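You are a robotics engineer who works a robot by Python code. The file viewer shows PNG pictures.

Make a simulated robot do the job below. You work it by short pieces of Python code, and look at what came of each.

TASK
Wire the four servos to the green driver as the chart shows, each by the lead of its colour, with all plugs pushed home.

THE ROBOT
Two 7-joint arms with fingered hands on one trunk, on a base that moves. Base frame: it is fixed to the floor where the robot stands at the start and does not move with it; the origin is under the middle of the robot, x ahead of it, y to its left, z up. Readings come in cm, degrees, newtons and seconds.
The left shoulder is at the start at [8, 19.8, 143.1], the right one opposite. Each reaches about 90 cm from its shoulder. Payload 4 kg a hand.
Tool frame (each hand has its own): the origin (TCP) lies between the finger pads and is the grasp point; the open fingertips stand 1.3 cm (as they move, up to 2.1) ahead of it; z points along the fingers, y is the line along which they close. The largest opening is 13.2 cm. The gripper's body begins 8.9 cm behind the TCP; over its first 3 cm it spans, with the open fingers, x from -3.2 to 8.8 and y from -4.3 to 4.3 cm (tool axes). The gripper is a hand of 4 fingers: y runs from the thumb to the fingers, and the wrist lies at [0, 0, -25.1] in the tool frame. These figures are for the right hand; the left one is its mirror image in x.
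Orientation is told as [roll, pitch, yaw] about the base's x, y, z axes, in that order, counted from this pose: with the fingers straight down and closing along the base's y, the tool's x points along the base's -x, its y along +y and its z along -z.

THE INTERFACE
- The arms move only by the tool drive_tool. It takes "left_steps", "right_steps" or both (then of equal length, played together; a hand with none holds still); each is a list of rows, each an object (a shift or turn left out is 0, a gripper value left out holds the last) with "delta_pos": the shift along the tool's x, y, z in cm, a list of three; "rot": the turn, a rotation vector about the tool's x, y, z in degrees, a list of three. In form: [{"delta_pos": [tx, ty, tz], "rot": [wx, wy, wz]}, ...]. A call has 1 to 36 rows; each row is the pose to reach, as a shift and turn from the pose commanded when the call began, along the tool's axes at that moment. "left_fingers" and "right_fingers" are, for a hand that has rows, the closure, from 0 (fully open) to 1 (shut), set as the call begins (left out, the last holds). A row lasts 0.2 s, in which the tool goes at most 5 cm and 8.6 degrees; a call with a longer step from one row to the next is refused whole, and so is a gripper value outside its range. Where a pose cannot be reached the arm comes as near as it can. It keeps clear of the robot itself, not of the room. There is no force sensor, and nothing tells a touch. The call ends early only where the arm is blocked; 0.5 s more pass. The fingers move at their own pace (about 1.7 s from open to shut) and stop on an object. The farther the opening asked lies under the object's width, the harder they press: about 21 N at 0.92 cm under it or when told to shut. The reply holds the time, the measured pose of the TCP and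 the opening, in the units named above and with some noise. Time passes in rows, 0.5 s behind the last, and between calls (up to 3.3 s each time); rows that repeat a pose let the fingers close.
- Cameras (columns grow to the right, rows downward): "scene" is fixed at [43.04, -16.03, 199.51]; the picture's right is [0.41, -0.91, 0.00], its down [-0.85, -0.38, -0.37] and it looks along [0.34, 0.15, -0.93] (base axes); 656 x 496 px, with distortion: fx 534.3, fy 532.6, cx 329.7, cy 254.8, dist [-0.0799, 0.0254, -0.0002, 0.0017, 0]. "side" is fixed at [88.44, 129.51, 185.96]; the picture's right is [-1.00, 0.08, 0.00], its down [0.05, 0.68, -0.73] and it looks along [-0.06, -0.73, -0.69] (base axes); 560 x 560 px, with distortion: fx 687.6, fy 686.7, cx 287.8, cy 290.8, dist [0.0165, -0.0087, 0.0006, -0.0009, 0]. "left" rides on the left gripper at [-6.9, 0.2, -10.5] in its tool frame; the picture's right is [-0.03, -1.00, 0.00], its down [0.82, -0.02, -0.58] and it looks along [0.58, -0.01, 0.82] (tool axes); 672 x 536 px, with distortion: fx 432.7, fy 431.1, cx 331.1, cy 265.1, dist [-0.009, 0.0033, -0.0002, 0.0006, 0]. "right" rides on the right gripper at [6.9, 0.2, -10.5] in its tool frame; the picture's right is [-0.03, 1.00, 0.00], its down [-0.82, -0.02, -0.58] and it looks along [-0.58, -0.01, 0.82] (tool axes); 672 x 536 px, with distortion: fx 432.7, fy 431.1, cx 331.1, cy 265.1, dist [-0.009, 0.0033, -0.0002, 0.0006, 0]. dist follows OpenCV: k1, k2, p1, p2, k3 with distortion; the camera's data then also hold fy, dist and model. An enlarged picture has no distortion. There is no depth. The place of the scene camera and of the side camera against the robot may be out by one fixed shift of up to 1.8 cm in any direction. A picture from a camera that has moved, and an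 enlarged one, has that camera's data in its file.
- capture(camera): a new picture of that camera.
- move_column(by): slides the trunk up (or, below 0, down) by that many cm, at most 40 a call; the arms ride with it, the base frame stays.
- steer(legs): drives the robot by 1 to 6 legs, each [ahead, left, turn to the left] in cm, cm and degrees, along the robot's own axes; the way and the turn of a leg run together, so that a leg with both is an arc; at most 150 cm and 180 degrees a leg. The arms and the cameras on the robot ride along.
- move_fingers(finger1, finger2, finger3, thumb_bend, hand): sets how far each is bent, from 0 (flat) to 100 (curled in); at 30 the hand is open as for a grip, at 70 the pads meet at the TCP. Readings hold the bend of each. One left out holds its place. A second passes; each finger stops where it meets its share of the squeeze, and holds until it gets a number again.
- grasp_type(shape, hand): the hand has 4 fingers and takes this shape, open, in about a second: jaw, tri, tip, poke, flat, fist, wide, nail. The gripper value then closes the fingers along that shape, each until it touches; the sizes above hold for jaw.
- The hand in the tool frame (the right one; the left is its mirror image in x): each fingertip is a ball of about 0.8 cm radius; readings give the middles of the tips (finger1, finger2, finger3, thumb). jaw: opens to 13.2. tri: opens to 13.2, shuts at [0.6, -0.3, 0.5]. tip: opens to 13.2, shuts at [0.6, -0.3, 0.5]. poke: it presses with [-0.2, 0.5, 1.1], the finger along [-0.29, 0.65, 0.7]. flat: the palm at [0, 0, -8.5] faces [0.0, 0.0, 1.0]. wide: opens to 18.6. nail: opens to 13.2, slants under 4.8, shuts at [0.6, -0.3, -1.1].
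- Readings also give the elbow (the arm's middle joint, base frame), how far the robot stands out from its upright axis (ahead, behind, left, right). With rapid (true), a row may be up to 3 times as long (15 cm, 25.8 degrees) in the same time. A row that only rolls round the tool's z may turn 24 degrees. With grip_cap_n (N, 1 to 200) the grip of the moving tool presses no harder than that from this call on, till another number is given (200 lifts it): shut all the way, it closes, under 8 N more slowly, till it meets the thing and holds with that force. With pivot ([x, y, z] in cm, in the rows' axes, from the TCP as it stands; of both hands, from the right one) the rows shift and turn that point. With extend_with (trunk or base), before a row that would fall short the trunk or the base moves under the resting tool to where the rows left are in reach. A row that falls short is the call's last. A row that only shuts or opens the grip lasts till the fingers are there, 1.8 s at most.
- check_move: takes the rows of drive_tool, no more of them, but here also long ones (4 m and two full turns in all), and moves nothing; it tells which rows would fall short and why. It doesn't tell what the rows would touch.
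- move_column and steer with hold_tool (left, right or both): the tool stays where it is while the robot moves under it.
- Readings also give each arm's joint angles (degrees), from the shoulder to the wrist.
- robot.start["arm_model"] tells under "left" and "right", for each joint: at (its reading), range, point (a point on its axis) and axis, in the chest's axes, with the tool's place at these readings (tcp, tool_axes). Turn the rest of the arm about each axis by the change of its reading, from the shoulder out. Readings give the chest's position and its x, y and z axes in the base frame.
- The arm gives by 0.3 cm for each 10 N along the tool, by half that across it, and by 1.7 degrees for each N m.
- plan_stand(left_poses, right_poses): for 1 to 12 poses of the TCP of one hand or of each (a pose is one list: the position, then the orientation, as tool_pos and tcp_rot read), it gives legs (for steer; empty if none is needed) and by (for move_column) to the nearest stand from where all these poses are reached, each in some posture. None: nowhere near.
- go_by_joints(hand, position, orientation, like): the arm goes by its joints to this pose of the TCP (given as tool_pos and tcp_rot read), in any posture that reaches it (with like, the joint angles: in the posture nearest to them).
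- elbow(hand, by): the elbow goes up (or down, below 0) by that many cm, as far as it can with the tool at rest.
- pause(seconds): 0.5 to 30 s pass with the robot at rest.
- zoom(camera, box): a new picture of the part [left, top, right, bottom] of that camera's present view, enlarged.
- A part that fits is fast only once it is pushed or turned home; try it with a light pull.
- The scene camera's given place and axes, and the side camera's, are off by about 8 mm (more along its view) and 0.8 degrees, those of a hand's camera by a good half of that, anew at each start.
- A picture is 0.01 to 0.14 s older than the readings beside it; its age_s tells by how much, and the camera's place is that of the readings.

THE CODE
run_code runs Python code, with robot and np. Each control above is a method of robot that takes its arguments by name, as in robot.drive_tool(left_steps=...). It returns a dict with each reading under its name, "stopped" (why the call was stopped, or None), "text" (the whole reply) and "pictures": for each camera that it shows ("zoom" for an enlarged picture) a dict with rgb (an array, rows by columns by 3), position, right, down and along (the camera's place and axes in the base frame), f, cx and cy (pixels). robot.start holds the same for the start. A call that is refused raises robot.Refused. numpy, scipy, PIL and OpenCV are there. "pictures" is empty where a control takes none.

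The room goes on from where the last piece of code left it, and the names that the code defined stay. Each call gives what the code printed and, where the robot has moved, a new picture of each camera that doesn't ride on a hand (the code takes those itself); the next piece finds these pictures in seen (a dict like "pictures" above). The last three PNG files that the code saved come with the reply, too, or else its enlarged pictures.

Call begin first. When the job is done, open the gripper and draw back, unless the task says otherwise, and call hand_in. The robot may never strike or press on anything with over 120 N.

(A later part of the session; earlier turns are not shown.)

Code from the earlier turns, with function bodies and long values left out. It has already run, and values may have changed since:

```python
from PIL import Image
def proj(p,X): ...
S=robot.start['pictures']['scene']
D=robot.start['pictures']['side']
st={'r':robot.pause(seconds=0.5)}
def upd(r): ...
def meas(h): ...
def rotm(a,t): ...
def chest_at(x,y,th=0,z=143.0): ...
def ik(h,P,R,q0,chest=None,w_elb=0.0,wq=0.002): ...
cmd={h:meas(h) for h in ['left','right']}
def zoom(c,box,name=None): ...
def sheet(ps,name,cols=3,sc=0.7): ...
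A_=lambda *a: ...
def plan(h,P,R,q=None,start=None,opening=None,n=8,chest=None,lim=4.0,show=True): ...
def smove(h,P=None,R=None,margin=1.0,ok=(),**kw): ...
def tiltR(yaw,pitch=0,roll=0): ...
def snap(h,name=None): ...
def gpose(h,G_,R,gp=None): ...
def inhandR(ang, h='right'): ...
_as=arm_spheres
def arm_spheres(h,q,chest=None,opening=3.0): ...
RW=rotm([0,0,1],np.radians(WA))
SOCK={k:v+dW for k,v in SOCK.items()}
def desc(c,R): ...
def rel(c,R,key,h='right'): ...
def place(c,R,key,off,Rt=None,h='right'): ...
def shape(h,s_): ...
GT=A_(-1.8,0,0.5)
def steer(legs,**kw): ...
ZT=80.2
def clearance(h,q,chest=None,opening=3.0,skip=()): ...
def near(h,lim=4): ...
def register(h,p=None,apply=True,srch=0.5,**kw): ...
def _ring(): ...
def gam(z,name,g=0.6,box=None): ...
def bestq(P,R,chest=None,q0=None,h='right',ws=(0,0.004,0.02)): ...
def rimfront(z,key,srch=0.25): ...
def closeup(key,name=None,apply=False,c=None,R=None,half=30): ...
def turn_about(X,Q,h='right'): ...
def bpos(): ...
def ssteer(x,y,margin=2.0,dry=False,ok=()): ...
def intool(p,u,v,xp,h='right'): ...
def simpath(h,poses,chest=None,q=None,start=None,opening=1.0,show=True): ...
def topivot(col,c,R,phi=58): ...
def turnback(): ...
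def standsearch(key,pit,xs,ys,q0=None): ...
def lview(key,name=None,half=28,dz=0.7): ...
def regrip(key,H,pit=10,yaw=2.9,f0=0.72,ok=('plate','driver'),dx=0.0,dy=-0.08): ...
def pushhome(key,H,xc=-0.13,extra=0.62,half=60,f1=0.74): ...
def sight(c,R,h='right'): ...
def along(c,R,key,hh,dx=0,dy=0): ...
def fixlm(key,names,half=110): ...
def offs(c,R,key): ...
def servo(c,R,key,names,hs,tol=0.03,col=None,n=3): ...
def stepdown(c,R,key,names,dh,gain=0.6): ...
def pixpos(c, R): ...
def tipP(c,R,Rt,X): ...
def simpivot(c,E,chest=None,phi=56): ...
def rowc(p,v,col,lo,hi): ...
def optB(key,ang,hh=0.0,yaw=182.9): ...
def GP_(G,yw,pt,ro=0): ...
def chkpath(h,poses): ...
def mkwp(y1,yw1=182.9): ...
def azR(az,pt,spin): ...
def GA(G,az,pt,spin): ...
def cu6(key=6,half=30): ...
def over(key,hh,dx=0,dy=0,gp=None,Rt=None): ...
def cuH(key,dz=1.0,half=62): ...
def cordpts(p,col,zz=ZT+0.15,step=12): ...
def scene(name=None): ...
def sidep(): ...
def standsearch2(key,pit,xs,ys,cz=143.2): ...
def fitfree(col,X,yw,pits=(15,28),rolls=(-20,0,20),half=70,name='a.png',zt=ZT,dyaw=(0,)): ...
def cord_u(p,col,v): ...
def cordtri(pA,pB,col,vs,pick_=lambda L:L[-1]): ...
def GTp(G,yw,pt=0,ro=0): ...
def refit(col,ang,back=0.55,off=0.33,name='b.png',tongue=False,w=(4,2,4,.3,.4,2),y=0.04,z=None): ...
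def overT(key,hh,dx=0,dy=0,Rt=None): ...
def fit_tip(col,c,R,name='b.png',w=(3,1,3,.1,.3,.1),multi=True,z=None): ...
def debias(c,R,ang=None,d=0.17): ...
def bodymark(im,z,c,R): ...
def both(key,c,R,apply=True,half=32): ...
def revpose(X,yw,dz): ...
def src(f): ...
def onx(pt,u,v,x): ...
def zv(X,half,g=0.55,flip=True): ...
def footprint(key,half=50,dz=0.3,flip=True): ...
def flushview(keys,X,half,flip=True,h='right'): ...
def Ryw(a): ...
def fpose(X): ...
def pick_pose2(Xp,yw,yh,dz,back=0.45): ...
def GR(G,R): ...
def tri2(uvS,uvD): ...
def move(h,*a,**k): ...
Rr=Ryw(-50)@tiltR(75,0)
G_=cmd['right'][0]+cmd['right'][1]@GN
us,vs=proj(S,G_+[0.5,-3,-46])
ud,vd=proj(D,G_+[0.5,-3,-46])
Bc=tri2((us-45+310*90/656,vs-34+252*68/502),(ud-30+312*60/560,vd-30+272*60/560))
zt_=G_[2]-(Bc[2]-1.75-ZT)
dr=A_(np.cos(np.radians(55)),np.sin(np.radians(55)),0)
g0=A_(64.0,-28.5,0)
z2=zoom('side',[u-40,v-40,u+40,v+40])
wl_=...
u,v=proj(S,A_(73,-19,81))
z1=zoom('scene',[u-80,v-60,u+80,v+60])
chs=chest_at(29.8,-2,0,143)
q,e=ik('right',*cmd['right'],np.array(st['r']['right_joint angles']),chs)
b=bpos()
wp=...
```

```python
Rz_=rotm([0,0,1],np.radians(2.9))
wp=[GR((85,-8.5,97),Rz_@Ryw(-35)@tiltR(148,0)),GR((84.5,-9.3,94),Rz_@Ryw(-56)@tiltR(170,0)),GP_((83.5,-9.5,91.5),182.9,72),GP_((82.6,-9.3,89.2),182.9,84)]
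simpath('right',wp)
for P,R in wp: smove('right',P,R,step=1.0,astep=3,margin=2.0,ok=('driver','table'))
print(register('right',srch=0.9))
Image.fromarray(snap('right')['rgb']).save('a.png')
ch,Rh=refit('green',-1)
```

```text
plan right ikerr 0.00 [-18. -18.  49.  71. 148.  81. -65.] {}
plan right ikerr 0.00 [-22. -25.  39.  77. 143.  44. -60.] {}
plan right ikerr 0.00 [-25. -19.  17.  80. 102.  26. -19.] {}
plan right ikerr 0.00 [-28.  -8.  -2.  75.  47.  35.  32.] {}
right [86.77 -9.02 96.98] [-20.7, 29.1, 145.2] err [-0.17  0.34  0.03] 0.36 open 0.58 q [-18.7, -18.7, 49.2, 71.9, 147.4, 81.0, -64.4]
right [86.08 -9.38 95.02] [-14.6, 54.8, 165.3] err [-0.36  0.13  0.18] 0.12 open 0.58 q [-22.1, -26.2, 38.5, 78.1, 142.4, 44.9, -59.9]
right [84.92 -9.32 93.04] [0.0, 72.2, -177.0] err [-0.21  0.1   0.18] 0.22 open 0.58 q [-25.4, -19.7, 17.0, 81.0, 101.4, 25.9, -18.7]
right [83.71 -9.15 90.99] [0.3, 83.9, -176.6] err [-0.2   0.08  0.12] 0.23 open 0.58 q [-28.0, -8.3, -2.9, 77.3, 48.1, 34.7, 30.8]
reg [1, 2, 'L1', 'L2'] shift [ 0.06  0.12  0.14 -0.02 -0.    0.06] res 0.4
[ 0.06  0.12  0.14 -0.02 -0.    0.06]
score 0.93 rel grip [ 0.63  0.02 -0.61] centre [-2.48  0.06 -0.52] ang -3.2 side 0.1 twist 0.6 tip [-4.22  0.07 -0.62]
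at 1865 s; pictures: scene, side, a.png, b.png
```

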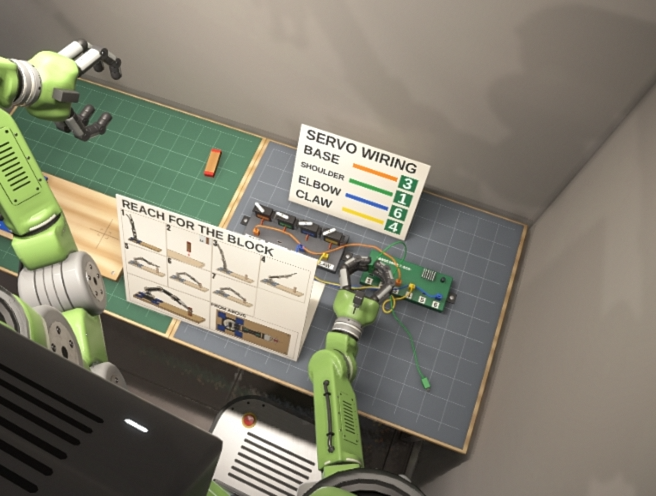

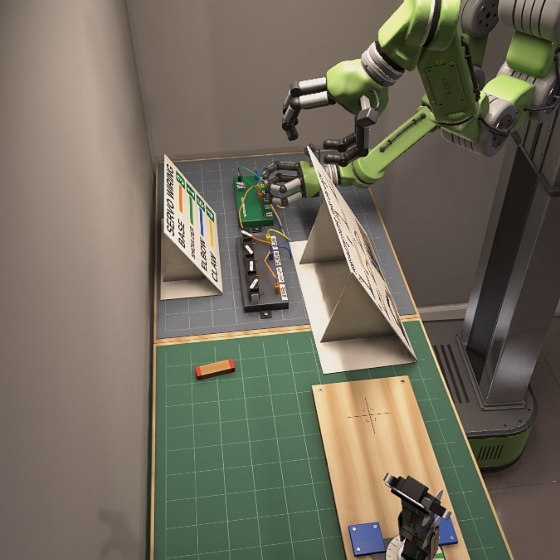

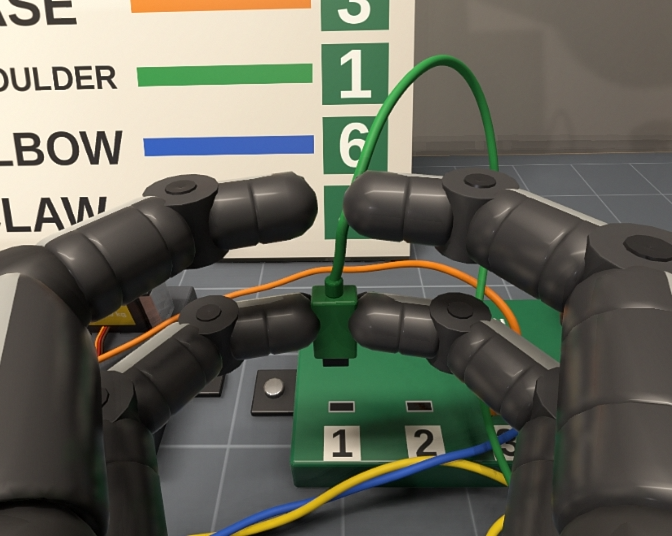

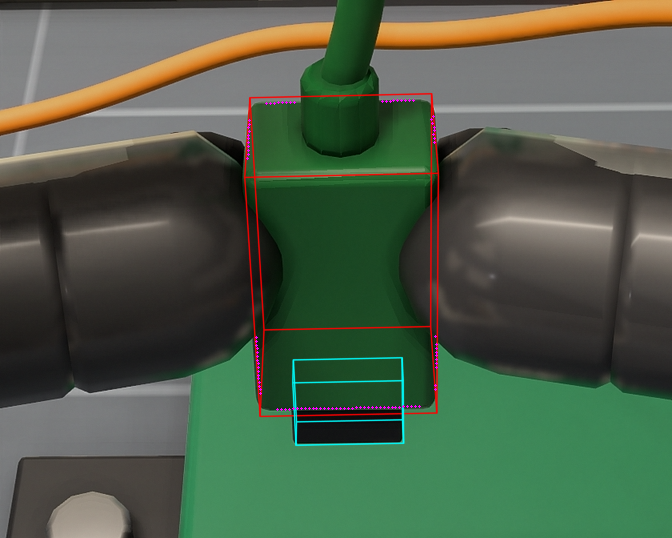

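```python
ch=A_(-2.39,0.05,-0.65);Rh=rotm([1,0,0],np.radians(0.0))@inhandR(180+2.5);desc(ch,Rh)
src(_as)
for pt in (84,86,88,90,92):
    P,R=place(ch,Rh,1,(0,0,-0.5),tiltR(182.9,pt));q,em,b=plan('right',P,R,show=False);print(pt,P.round(1),q.round(0),round(em,2),{k:v[:2] for k,v in b.items() if v[0]<4})
    sp=arm_spheres('right',q,None,0.6);lo={}
    for s_ in sp:
        if s_[2] not in lo or s_[0][2]-s_[1]<lo[s_[2]][0]: lo[s_[2]]=(round(s_[0][2]-s_[1],1),round(s_[0][0],1),s_[1])
    print('    ',lo)
```

```text
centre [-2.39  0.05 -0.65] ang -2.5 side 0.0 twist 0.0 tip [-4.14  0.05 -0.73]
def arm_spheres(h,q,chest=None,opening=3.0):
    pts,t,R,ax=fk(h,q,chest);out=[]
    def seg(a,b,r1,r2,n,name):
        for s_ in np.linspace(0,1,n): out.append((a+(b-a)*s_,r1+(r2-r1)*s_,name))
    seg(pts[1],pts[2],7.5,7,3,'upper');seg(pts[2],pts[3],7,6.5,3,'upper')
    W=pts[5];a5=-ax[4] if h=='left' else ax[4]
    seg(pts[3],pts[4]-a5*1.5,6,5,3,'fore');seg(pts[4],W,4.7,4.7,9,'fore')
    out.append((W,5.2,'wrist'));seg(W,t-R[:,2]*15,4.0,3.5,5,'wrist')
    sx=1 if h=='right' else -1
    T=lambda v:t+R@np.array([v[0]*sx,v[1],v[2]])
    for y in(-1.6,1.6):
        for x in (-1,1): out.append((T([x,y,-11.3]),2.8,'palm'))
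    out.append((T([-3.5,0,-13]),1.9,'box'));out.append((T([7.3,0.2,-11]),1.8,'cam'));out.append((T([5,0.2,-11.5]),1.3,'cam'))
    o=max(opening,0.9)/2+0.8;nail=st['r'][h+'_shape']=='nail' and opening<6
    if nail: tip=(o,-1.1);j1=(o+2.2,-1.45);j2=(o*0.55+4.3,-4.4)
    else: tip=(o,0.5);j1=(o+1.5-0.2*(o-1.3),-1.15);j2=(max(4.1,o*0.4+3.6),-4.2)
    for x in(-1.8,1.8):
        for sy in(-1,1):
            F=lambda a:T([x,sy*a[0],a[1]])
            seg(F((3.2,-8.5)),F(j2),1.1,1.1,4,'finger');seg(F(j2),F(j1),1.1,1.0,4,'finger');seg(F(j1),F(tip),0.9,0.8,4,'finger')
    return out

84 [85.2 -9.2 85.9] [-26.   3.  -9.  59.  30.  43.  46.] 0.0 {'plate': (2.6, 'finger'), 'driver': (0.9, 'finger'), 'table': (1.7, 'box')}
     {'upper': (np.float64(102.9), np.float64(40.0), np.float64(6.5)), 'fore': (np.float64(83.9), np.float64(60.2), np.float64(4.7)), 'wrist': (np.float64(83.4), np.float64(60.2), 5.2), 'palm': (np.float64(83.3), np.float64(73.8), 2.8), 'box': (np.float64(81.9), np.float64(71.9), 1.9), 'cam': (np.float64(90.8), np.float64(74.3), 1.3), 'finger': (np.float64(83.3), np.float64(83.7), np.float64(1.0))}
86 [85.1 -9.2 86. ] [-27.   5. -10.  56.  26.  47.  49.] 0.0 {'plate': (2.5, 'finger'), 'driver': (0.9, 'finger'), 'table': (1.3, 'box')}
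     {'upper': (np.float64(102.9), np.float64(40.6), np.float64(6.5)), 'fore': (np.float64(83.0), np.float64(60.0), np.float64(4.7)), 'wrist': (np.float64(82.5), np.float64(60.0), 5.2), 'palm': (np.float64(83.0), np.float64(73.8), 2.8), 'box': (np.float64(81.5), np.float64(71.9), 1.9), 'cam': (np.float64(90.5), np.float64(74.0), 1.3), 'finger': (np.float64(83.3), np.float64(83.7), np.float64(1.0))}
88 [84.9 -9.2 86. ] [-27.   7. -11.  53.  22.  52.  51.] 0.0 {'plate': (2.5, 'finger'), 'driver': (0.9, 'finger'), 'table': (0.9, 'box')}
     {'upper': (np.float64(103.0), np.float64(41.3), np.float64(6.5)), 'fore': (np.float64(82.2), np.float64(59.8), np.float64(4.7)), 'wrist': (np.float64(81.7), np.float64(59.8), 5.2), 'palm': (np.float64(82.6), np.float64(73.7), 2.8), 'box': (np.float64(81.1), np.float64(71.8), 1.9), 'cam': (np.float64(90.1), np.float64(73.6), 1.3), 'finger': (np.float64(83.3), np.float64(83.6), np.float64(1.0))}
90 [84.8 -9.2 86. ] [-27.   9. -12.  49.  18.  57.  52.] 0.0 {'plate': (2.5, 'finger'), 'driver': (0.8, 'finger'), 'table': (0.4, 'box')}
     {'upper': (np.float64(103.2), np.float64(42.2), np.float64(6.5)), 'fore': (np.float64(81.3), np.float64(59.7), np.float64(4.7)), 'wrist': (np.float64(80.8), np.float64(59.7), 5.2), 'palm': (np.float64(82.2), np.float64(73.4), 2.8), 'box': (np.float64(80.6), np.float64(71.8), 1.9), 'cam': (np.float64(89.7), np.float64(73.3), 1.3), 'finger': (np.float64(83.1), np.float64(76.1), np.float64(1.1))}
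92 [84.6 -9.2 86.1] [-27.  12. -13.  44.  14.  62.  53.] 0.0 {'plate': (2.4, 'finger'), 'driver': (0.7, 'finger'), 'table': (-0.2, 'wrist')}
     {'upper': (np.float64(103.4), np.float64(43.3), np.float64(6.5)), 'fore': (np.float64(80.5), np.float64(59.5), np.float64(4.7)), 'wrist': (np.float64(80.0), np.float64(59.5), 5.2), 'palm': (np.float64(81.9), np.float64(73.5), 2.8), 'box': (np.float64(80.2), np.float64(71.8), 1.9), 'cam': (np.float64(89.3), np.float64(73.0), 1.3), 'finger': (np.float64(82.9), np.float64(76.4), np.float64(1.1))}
at 1865 s; pictures: none, as the robot has not moved
```

```python
Rt=tiltR(182.9,86)
smove('right',*place(ch,Rh,1,(-1.3,0,2.0),Rt),step=0.6,astep=2,ok=('driver','table'),hold=1)
smove('right',*along(ch,Rh,1,0.9),step=0.5,ok=('driver','table'),hold=3)
print(register('right'));rel(ch,Rh,1);print(offs(ch,Rh,1))
ims=[cu6(1,30)]
for dh in (0.35,0.3):
    stepdown(ch,Rh,1,['L1','L2'],dh);ims.append(cu6(1,30))
sheet(ims,'a.png',3,0.6);Image.fromarray(ims[-1]).save('c.png')
```

```text
right [83.41 -9.2  88.42] [-3.7, 86.1, 179.3] err [-0.35  0.05 -0.05] 0.29 open 0.58 q [-28.1, -3.0, -6.8, 68.2, 34.3, 42.2, 42.0]
right [84.13 -9.17 87.42] [-4.1, 86.1, 179.0] err [-0.24  0.07  0.05] 0.35 open 0.58 q [-27.4, 0.0, -7.9, 63.8, 30.8, 43.8, 45.1]
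   near {'driver': (2.3, 'finger'), 'table': (2.7, 'box')}
reg [1, 2, 'L1', 'txt'] shift [ 0.06  0.1   0.07  0.   -0.15  0.02] res 1.4
[ 0.06  0.1   0.07  0.   -0.15  0.02]
tip-socket [-0.629, 0.079, 0.963] lean x -6.4 y -0.0 yaw 0.0
(array([0.12, 0.1 , 0.  ]), np.float64(0.9628393580822348))
h 0.61 off -0.045 0.017 meas err [-0.3  -0.04 -0.19]
h 0.31 off -0.037 0.010 meas err [-0.17 -0.05 -0.06]
at 1871 s; pictures: scene, side, a.png, c.png
```

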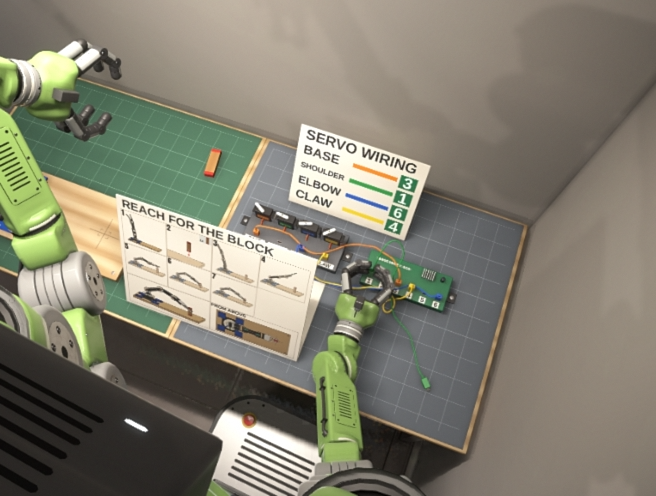

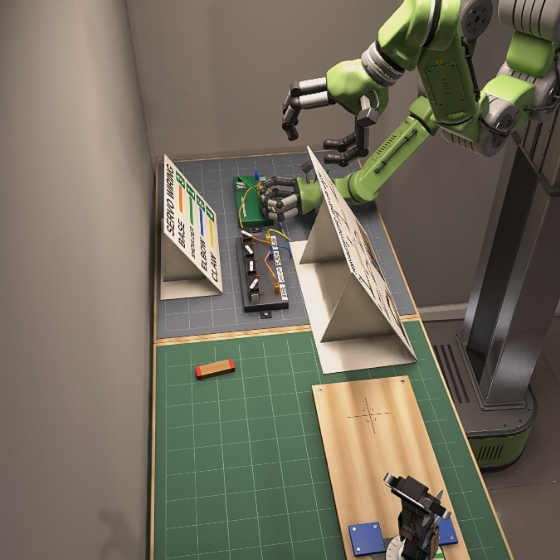

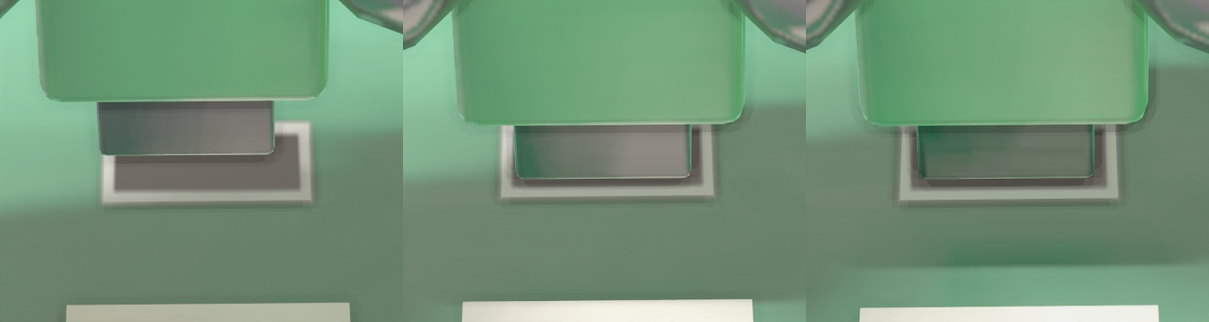

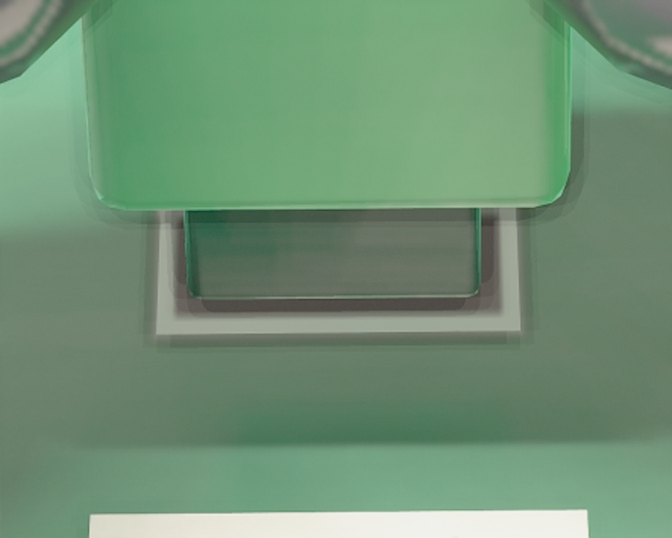

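```python
d=sight(ch,Rh);ims=[]
for dh in (0.18,0.13):
    move('right',cmd['right'][0]+RW@(d*dh+A_(-0.01,0,0)),step=0.1,hold=2,quiet=True);ims.append(cu6(1,30))
sheet(ims,'a.png',2,0.9)
```

```text
at 1874 s; pictures: scene, side, a.png
```

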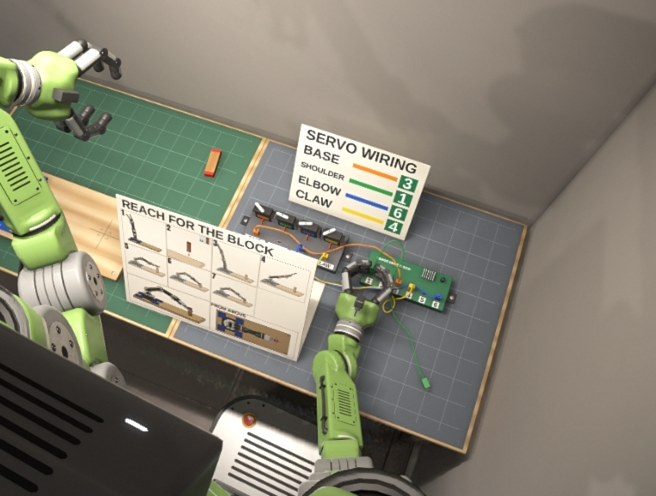

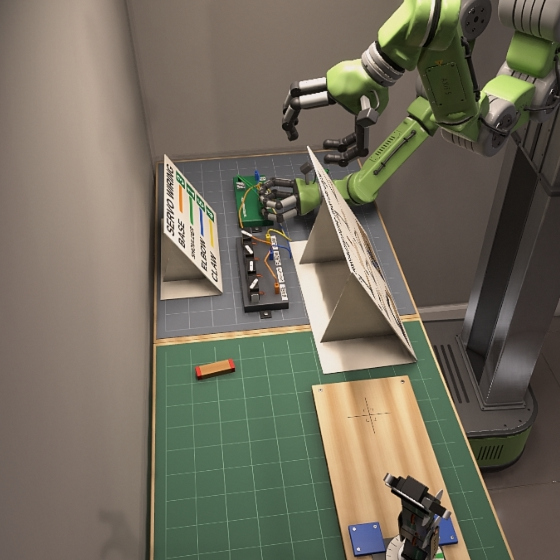

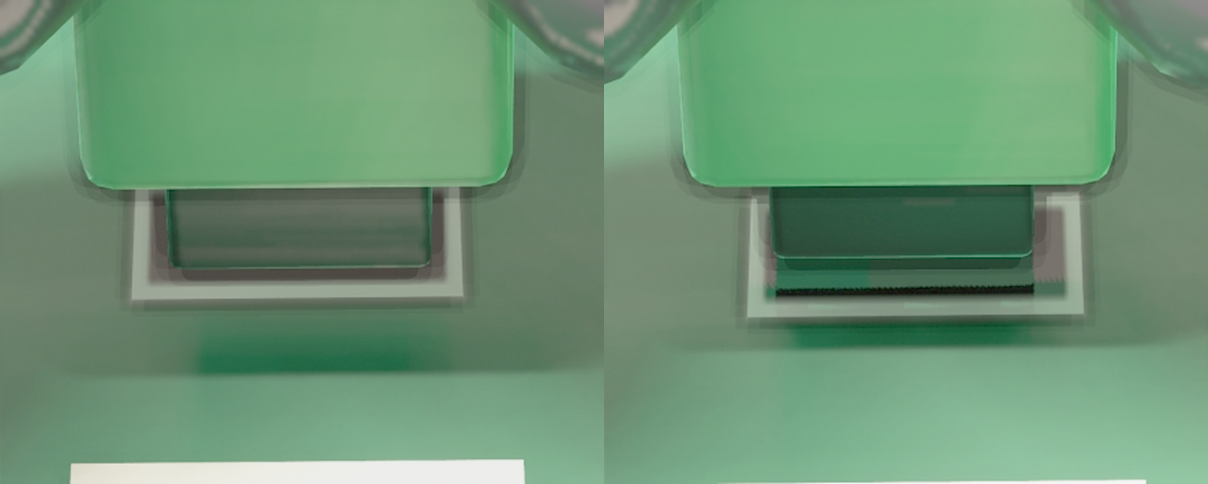

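```python
ims=[]
move('right',cmd['right'][0]+RW@A_(-0.03,-0.03,-0.09),step=0.1,hold=2,quiet=True);ims.append(cu6(1,30))
move('right',cmd['right'][0]+RW@A_(0,0,-0.08),step=0.1,hold=2,quiet=True);ims.append(cu6(1,30))
sheet(ims,'a.png',2,0.9)
```

```text
at 1875 s; pictures: scene, side, a.png
```

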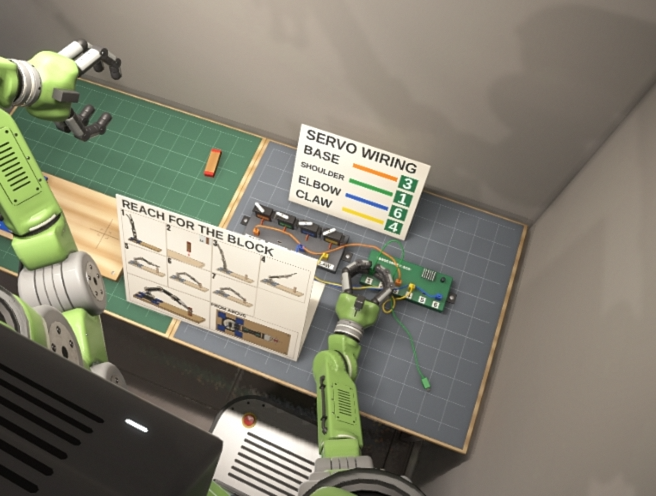

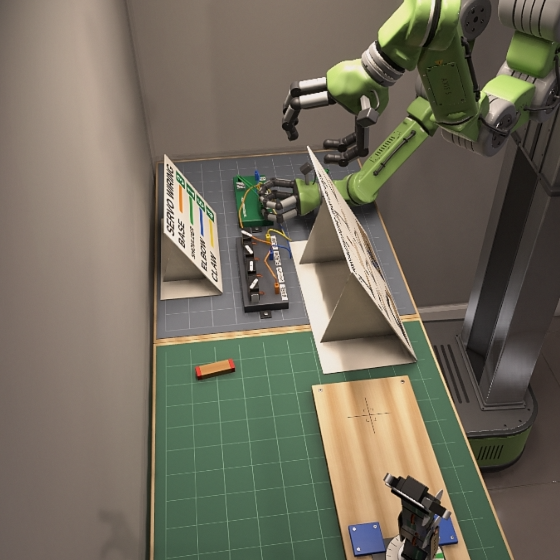

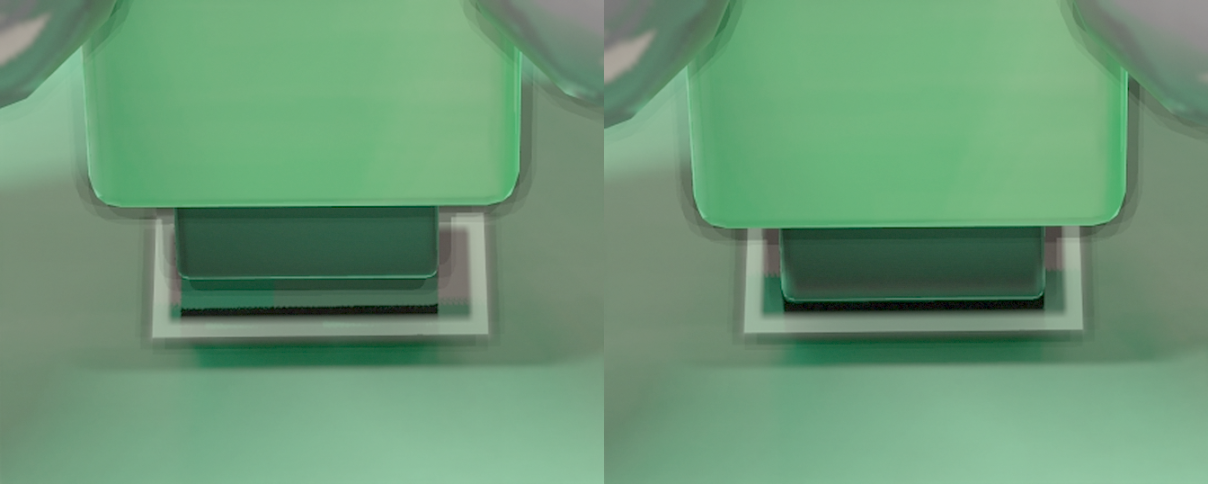

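```python
ims=[];Pm=cmd['right'][0].copy()
move('right',Pm+RW@A_(-0.0,0,-0.15),step=0.08,hold=1,quiet=True)
move('right',f=0.97,cap=16,hold=3,quiet=True);ims.append(cu6(1,30))
for dx,dz in ((-0.08,0.38),(-0.2,0.58)):
    move('right',Pm+RW@A_(dx,0,-dz),step=0.08,hold=1,quiet=True);ims.append(cu6(1,30))
ims.append(cuH(1,1.2,70))
sheet(ims,'a.png',2,0.85);print(st['r']['right_fingertips'],meas('right')[0]-cmd['right'][0])
```

```text
[[1.77, 0.99, -1.07], [-1.78, 1.18, -0.98], [-1.76, -1.22, -0.93], [1.9, -0.99, -1.0]] [-0.08  0.04  0.26]
at 1879 s; pictures: scene, side, a.png
```

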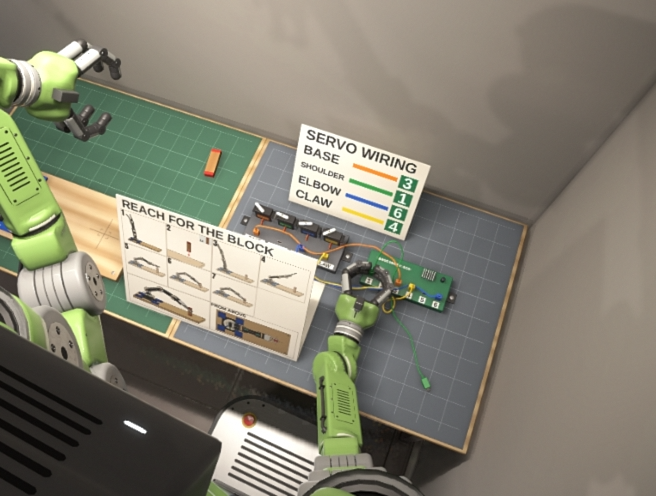

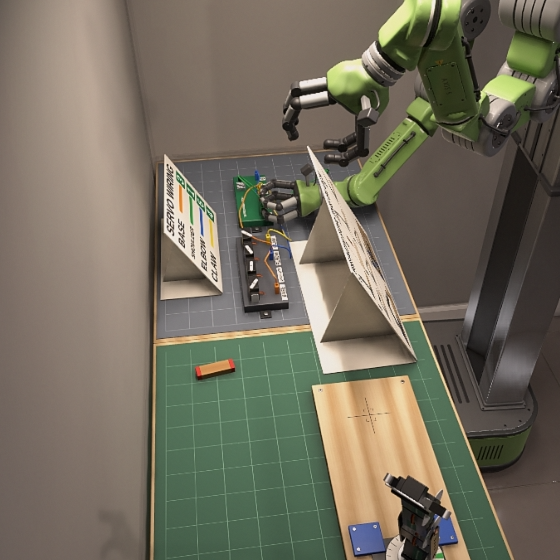

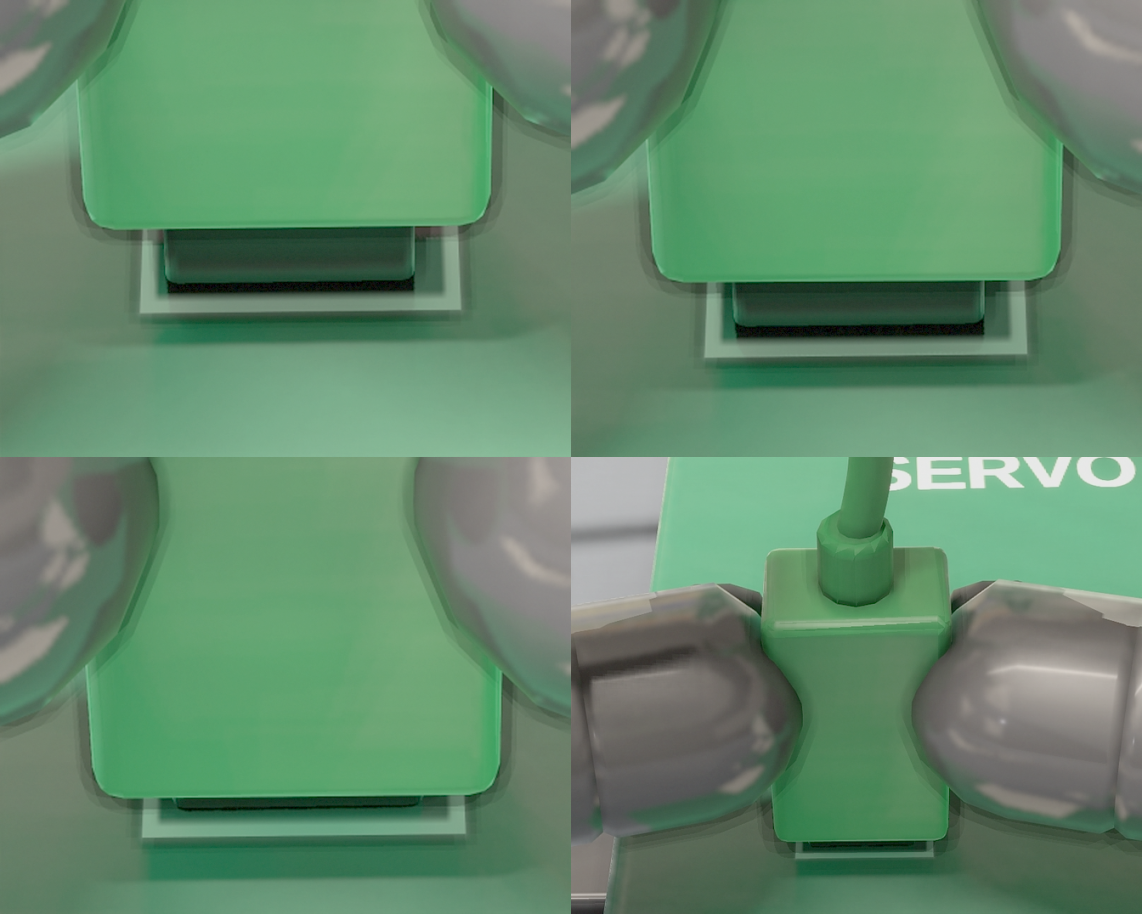

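```python
ims=[]
for dx,dz in ((-0.22,0.74),(-0.23,0.88)):
    move('right',Pm+RW@A_(dx,0,-dz),step=0.08,hold=1,quiet=True);ims.append(cu6(1,30));ims.append(cuH(1,1.2,70))
sheet(ims,'a.png',2,0.85);print(st['r']['right_fingertips'],meas('right')[0]-cmd['right'][0])
```

```text
[[1.77, 0.99, -1.07], [-1.78, 1.18, -0.98], [-1.76, -1.22, -0.93], [1.9, -0.99, -1.0]] [-0.1  -0.02  0.21]
at 1881 s; pictures: scene, side, a.png
```

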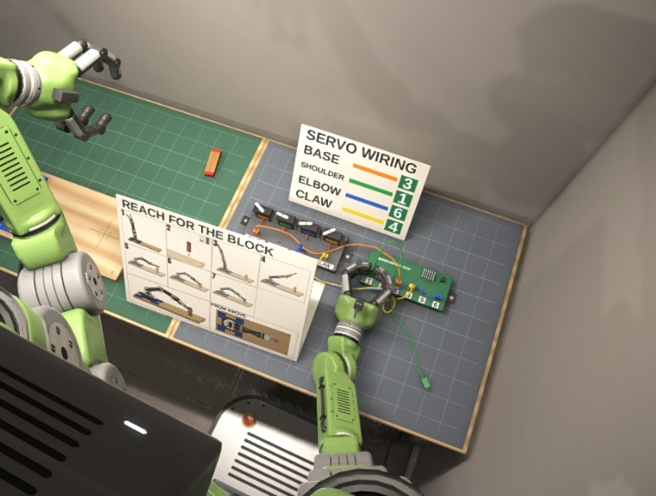

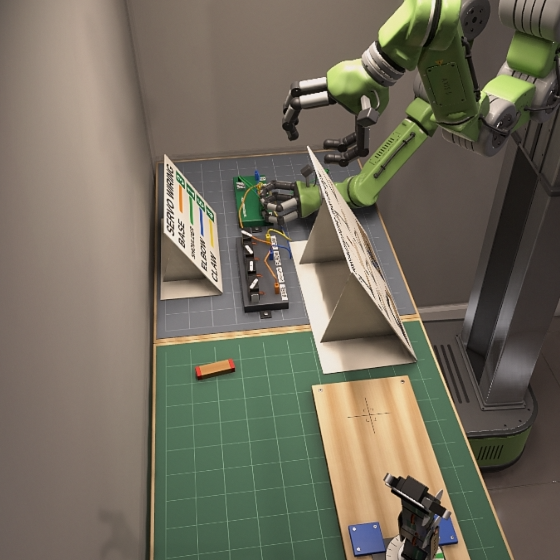

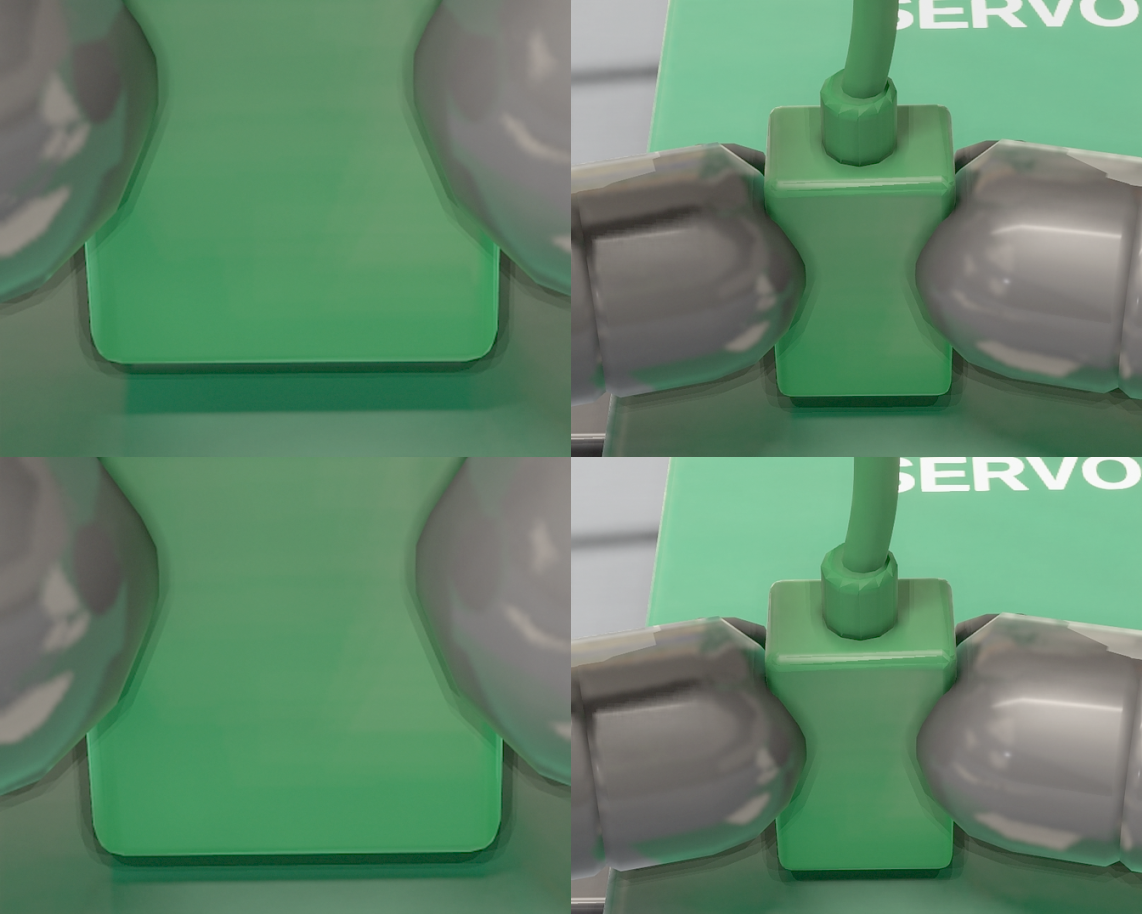

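```python
move('right',cmd['right'][0]+RW@A_(0.03,0,0.3),step=0.1,hold=1,quiet=True)
move('right',f=0.84,cap=200,hold=4,quiet=True)
Image.fromarray(snap('right')['rgb']).save('a.png');Image.fromarray(cuH(1)).save('b.png')
```

```text
at 1885 s; pictures: scene, side, a.png, b.png
```

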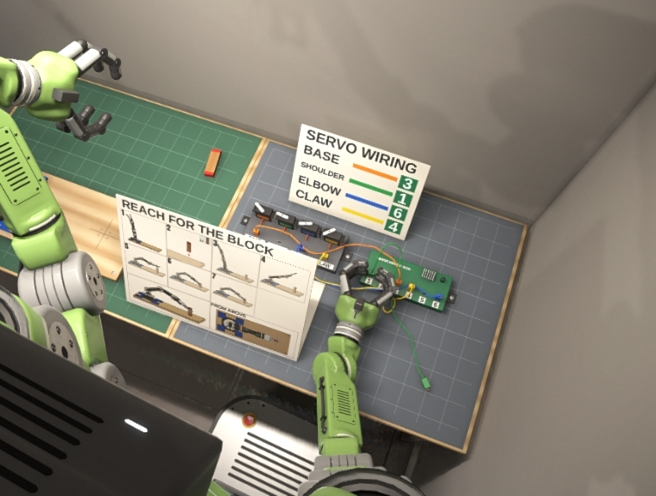

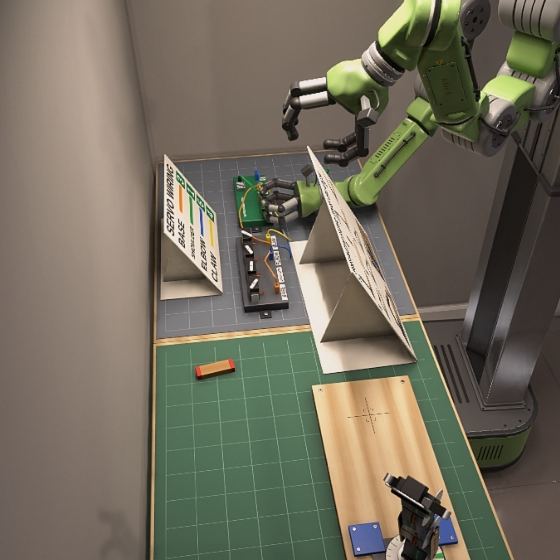

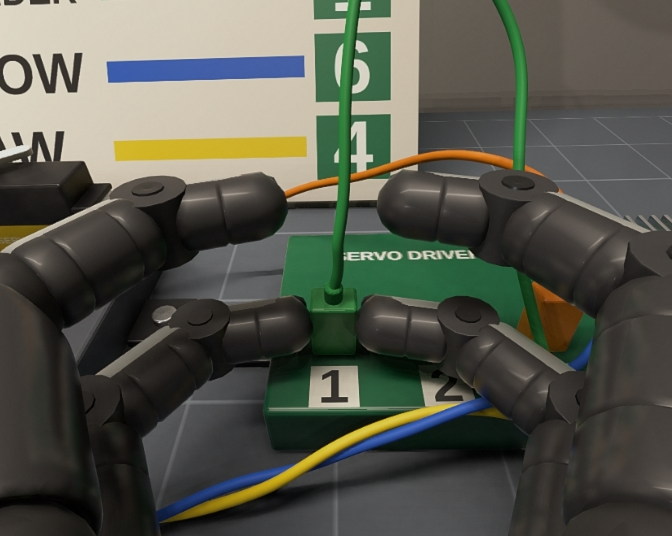

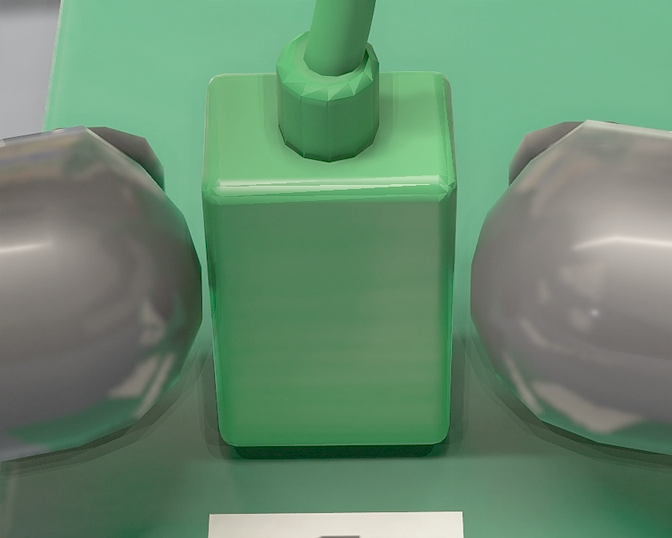

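```python
move('right',hold=4,quiet=True);print(st['r']['right_fingertips'])
tips=np.array(st['r']['right_fingertips'])
if min(abs(tips[:,1]))>1.6:
    smove('right',cmd['right'][0]+RW@A_(-3,0,1.2),tiltR(182.9,84),step=0.8,ok=('driver','table'))
    smove('right',cmd['right'][0]+RW@A_(-2.5,0,3),step=1.5,ok=('driver','table'))
Image.fromarray(snap('right')['rgb']).save('a.png')
```

```text
[[1.73, 1.92, -1.03], [-1.85, 1.75, -1.1], [-1.78, -1.81, -1.07], [1.9, -1.78, -0.93]]
right [81.6  -9.37 86.91] [-1.1, 84.0, -178.1] err [-0.17  0.01 -0.01] 0.15 open 2.0 q [-29.7, -4.9, -6.8, 68.5, 37.0, 42.7, 40.3]
   near {'driver': (2.4, 'finger'), 'table': (2.7, 'box')}
right [79.11 -9.51 89.83] [-1.0, 84.0, -178.0] err [-0.16 -0.01 -0.09] 0.14 open 2.0 q [-33.0, -13.5, -3.5, 79.7, 47.8, 41.3, 29.9]
at 1888 s; pictures: scene, side, a.png
```

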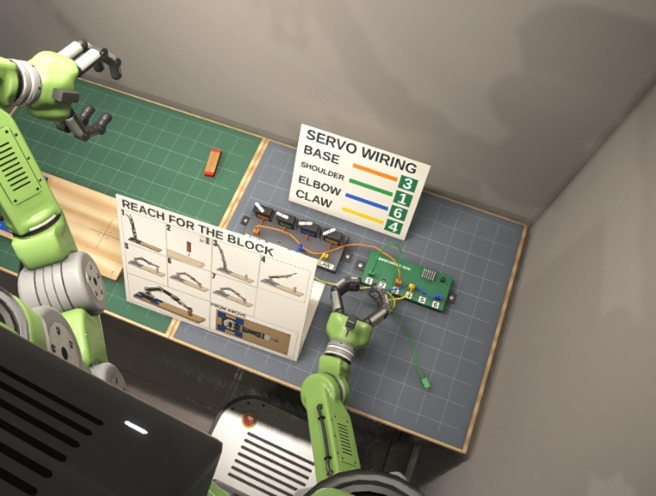

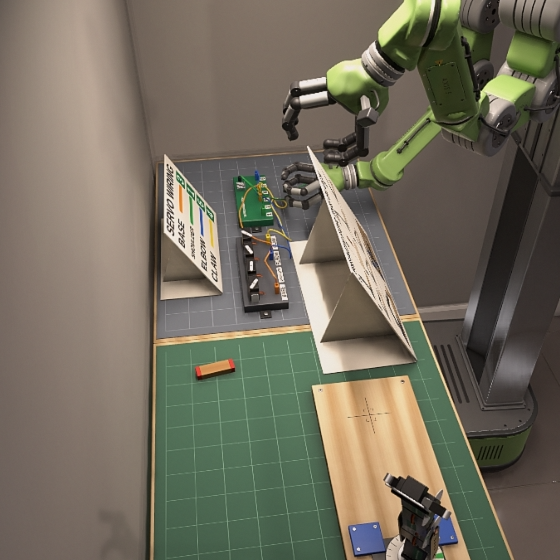

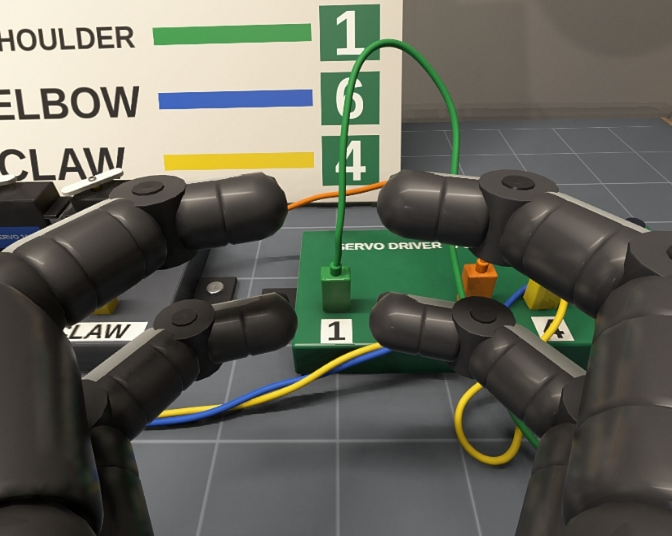

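```python
wp=[GP_((77.5,-12,94),180,76),GP_((78,-14,97),168,60),GP_((79,-15,99),140,25),GP_((79,-15,99),90,5),GP_((79,-15,99),40,0),GP_((79,-15,99),2.9,0)]
for P,R in wp: smove('right',P,R,step=2,astep=5,quiet=True)
print(st['r']['right_joint angles'],st['r']['trunk travel left (down, up)'])
for pit in (0,5,9,13):
    print(pit);standsearch2('SHOULDER',pit,np.arange(27,40,1.0),np.arange(-2,16,2.0))
```

```text
[-9.4, 1.4, 25.5, 89.2, 112.5, 156.9, 29.1] [-84.1, -0.1]
0
  0.3 29.0 2.0 [-35.  52.  -6.  18. 159.  76. 101.] fore {'servos': 2.7}
  0.1 31.0 0.0 [-38.  46.   3.  18. 158.  79. 103.] fore {'servos': 2.7}
  0.1 33.0 -2.0 [-41.  43.   6.  19. 157.  80. 106.] fore {'servos': 2.7}
  0.0 28.0 4.0 [-33.  47.   1.  18. 158.  78.  98.] fore {'servos': 2.7}
  -0.1 27.0 6.0 [-31.  45.   4.  18. 158.  79.  95.] fore {'servos': 2.7}
5
  1.3 33.0 0.0 [-38.  47.   2.  17. 159.  83. 100.] fore {'servos': 2.4}
  1.2 35.0 -2.0 [-41.  44.   5.  18. 159.  84. 103.] fore {'servos': 2.4}
  1.2 30.0 4.0 [-33.  48.  -0.  17. 159.  83.  95.] fore {'servos': 2.4}
  1.0 29.0 6.0 [-31.  46.   3.  17. 158.  84.  93.] fore {'servos': 2.4}
  0.9 32.0 2.0 [-36.  42.   7.  17. 158.  85.  97.] fore {'servos': 2.4}
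9
  2.2 33.0 2.0 [-36.  51.  -3.  17. 160.  86.  96.] fore {'servos': 2.2}
  2.0 35.0 0.0 [-39.  45.   4.  17. 160.  87.  98.] fore {'servos': 2.2}
  2.0 37.0 -2.0 [-42.  43.   7.  17. 160.  88. 101.] fore {'servos': 2.1}
  1.9 32.0 4.0 [-33.  46.   3.  16. 159.  88.  93.] fore {'servos': 2.2}
  1.7 34.0 2.0 [-36.  41.   9.  17. 159.  89.  95.] fore {'servos': 2.1}
13
  3.2 38.0 -2.0 [-41.  52.  -5.  17. 162.  89.  99.] fore {'servos': 1.9}
  2.7 35.0 2.0 [-36.  49.  -1.  16. 161.  90.  94.] fore {'servos': 1.9}
  2.7 39.0 -2.0 [-42.  42.   8.  16. 161.  92.  99.] fore {'servos': 1.9}
  2.6 37.0 0.0 [-39.  44.   6.  16. 161.  91.  96.] fore {'servos': 1.9}
  2.6 31.0 8.0 [-28.  53.  -7.  17. 159.  90.  87.] fore {'servos': 1.9}
at 1900 s; pictures: scene, side
```

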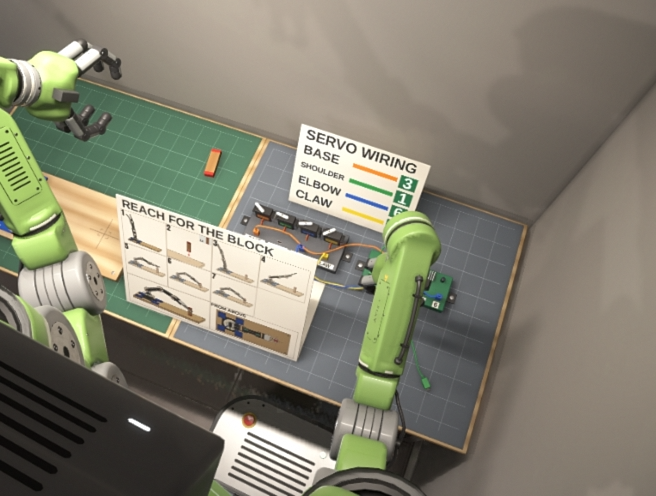

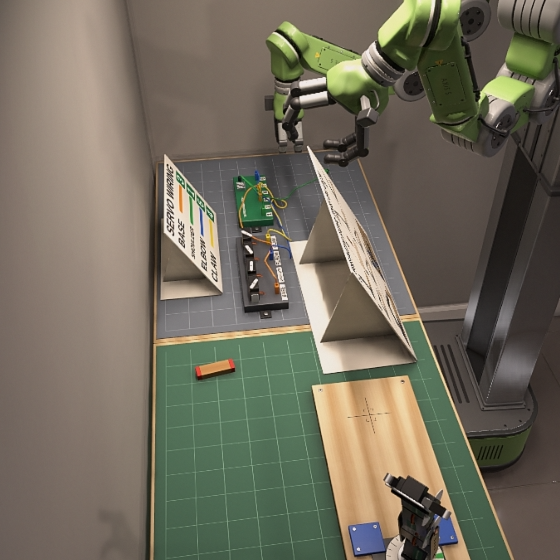

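```python
def standsearch3(key,pit,xs,ys,hh=1.4,cz=143.0,n=4):
    Rt=tiltR(2.9,pit);out=[];q0=np.array([-24,30,22,17,154,95,82.])
    for bx in xs:
        for by in ys:
            chs=chest_at(bx+0.3,by,0,cz);q,e=ik('right',gpose('right',SOCK[key]+[0,0,hh],Rt,GT),Rt,q0,chs,wq=0.002)
            if e>0.02: continue
            c=clearance('right',q,chs,1.3);out.append((c['card'][0],bx,by,q.round(0),c['card'][1],{k:round(v[0],1) for k,v in c.items() if v[0]<4 and k not in('card','plate','table')}))
    out.sort(key=lambda o:-o[0])
    for o in out[:n]: print('  %.1f'%o[0],*o[1:])
shape('right','tip')
for pit in (-4,0,4,8):
    print(pit);standsearch3('SHOULDER',pit,np.arange(24,38,1.0),(4,6,8))
ql=np.array(st['r']['left_joint angles'])
for bx,by in ((30,4),(29,6),(31,6),(28,8)):
    chs=chest_at(bx+0.3,by,0,143.0);print(bx,by)
    s0=(cmd['left'][0]+[bx-29.2,by+1.9,0],cmd['left'][1])
    simpath('left',[(A_(78,50,118),Ryw(-15)@tiltR(88,10)),(A_(78,51,110),tiltR(88,15)),(A_(79.5,50,103),tiltR(86,32))],chest=chs,q=ql,start=s0,opening=5)
```

```text
-4
  0.4 25.0 4 [-32.  47.   4.  18. 156.  77.  98.] fore {'servos': 2.9}
  0.4 24.0 6 [-30.  45.   6.  18. 156.  78.  96.] fore {'servos': 2.9}
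  0.2 26.0 4 [-33.  39.  12.  20. 155.  80.  98.] fore {'servos': 2.9}
  0.2 25.0 6 [-30.  38.  14.  20. 155.  81.  95.] fore {'servos': 2.9}
0
  1.6 25.0 6 [-30.  53.  -4.  18. 158.  79.  94.] fore {'servos': 2.7}
  1.5 24.0 8 [-27.  52.  -2.  17. 157.  79.  92.] fore {'servos': 2.7}
  1.2 27.0 4 [-32.  44.   8.  18. 156.  82.  96.] fore {'servos': 2.7}
  1.1 26.0 6 [-30.  43.  10.  18. 156.  83.  93.] fore {'servos': 2.7}
4
  2.4 28.0 4 [-32.  53.  -3.  17. 158.  83.  94.] fore {'servos': 2.5}
  2.3 27.0 6 [-30.  50.   1.  17. 158.  84.  92.] fore {'servos': 2.5}
  2.2 26.0 8 [-27.  49.   2.  17. 157.  85.  89.] fore {'servos': 2.5}
  2.0 29.0 4 [-33.  43.  10.  17. 157.  87.  94.] fore {'servos': 2.5}
8
  3.1 30.0 4 [-32.  51.  -1.  17. 158.  88.  92.] fore {'servos': 2.2}
  2.9 29.0 6 [-30.  49.   3.  16. 158.  89.  90.] fore {'servos': 2.2}
  2.8 28.0 8 [-28.  48.   4.  16. 157.  90.  87.] fore {'servos': 2.2}
  2.6 31.0 4 [-33.  42.  11.  16. 157.  91.  92.] fore {'servos': 2.2}
30 4
plan left ikerr 0.00 [  42.    2.   85.   35.  130.  158. -105.] {}
plan left ikerr 0.00 [  40.   17.   68.   20.  125.  156. -104.] {}
plan left ikerr 0.00 [  43.   38.   34.   18.  143.  148. -103.] {}
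29 6
plan left ikerr 0.00 [  40.    1.   85.   37.  130.  158. -102.] {}
plan left ikerr 0.00 [  38.   16.   69.   22.  126.  156. -102.] {}
plan left ikerr 0.00 [  41.   35.   36.   20.  143.  149. -100.] {}
31 6
plan left ikerr 0.00 [  41.   -5.   90.   37.  129.  159. -105.] {}
plan left ikerr 0.00 [  39.   11.   75.   21.  124.  158. -105.] {}
plan left ikerr 0.00 [  42.   29.   44.   19.  140.  152. -104.] {}
28 8
plan left ikerr 0.00 [ 37.  -0.  85.  39. 130. 158. -99.] {}
plan left ikerr 0.00 [  35.   15.   69.   23.  126.  157. -100.] {}
plan left ikerr 0.00 [ 39.  33.  38.  21. 144. 149. -98.] {}
at 1901 s; pictures: scene, side
```

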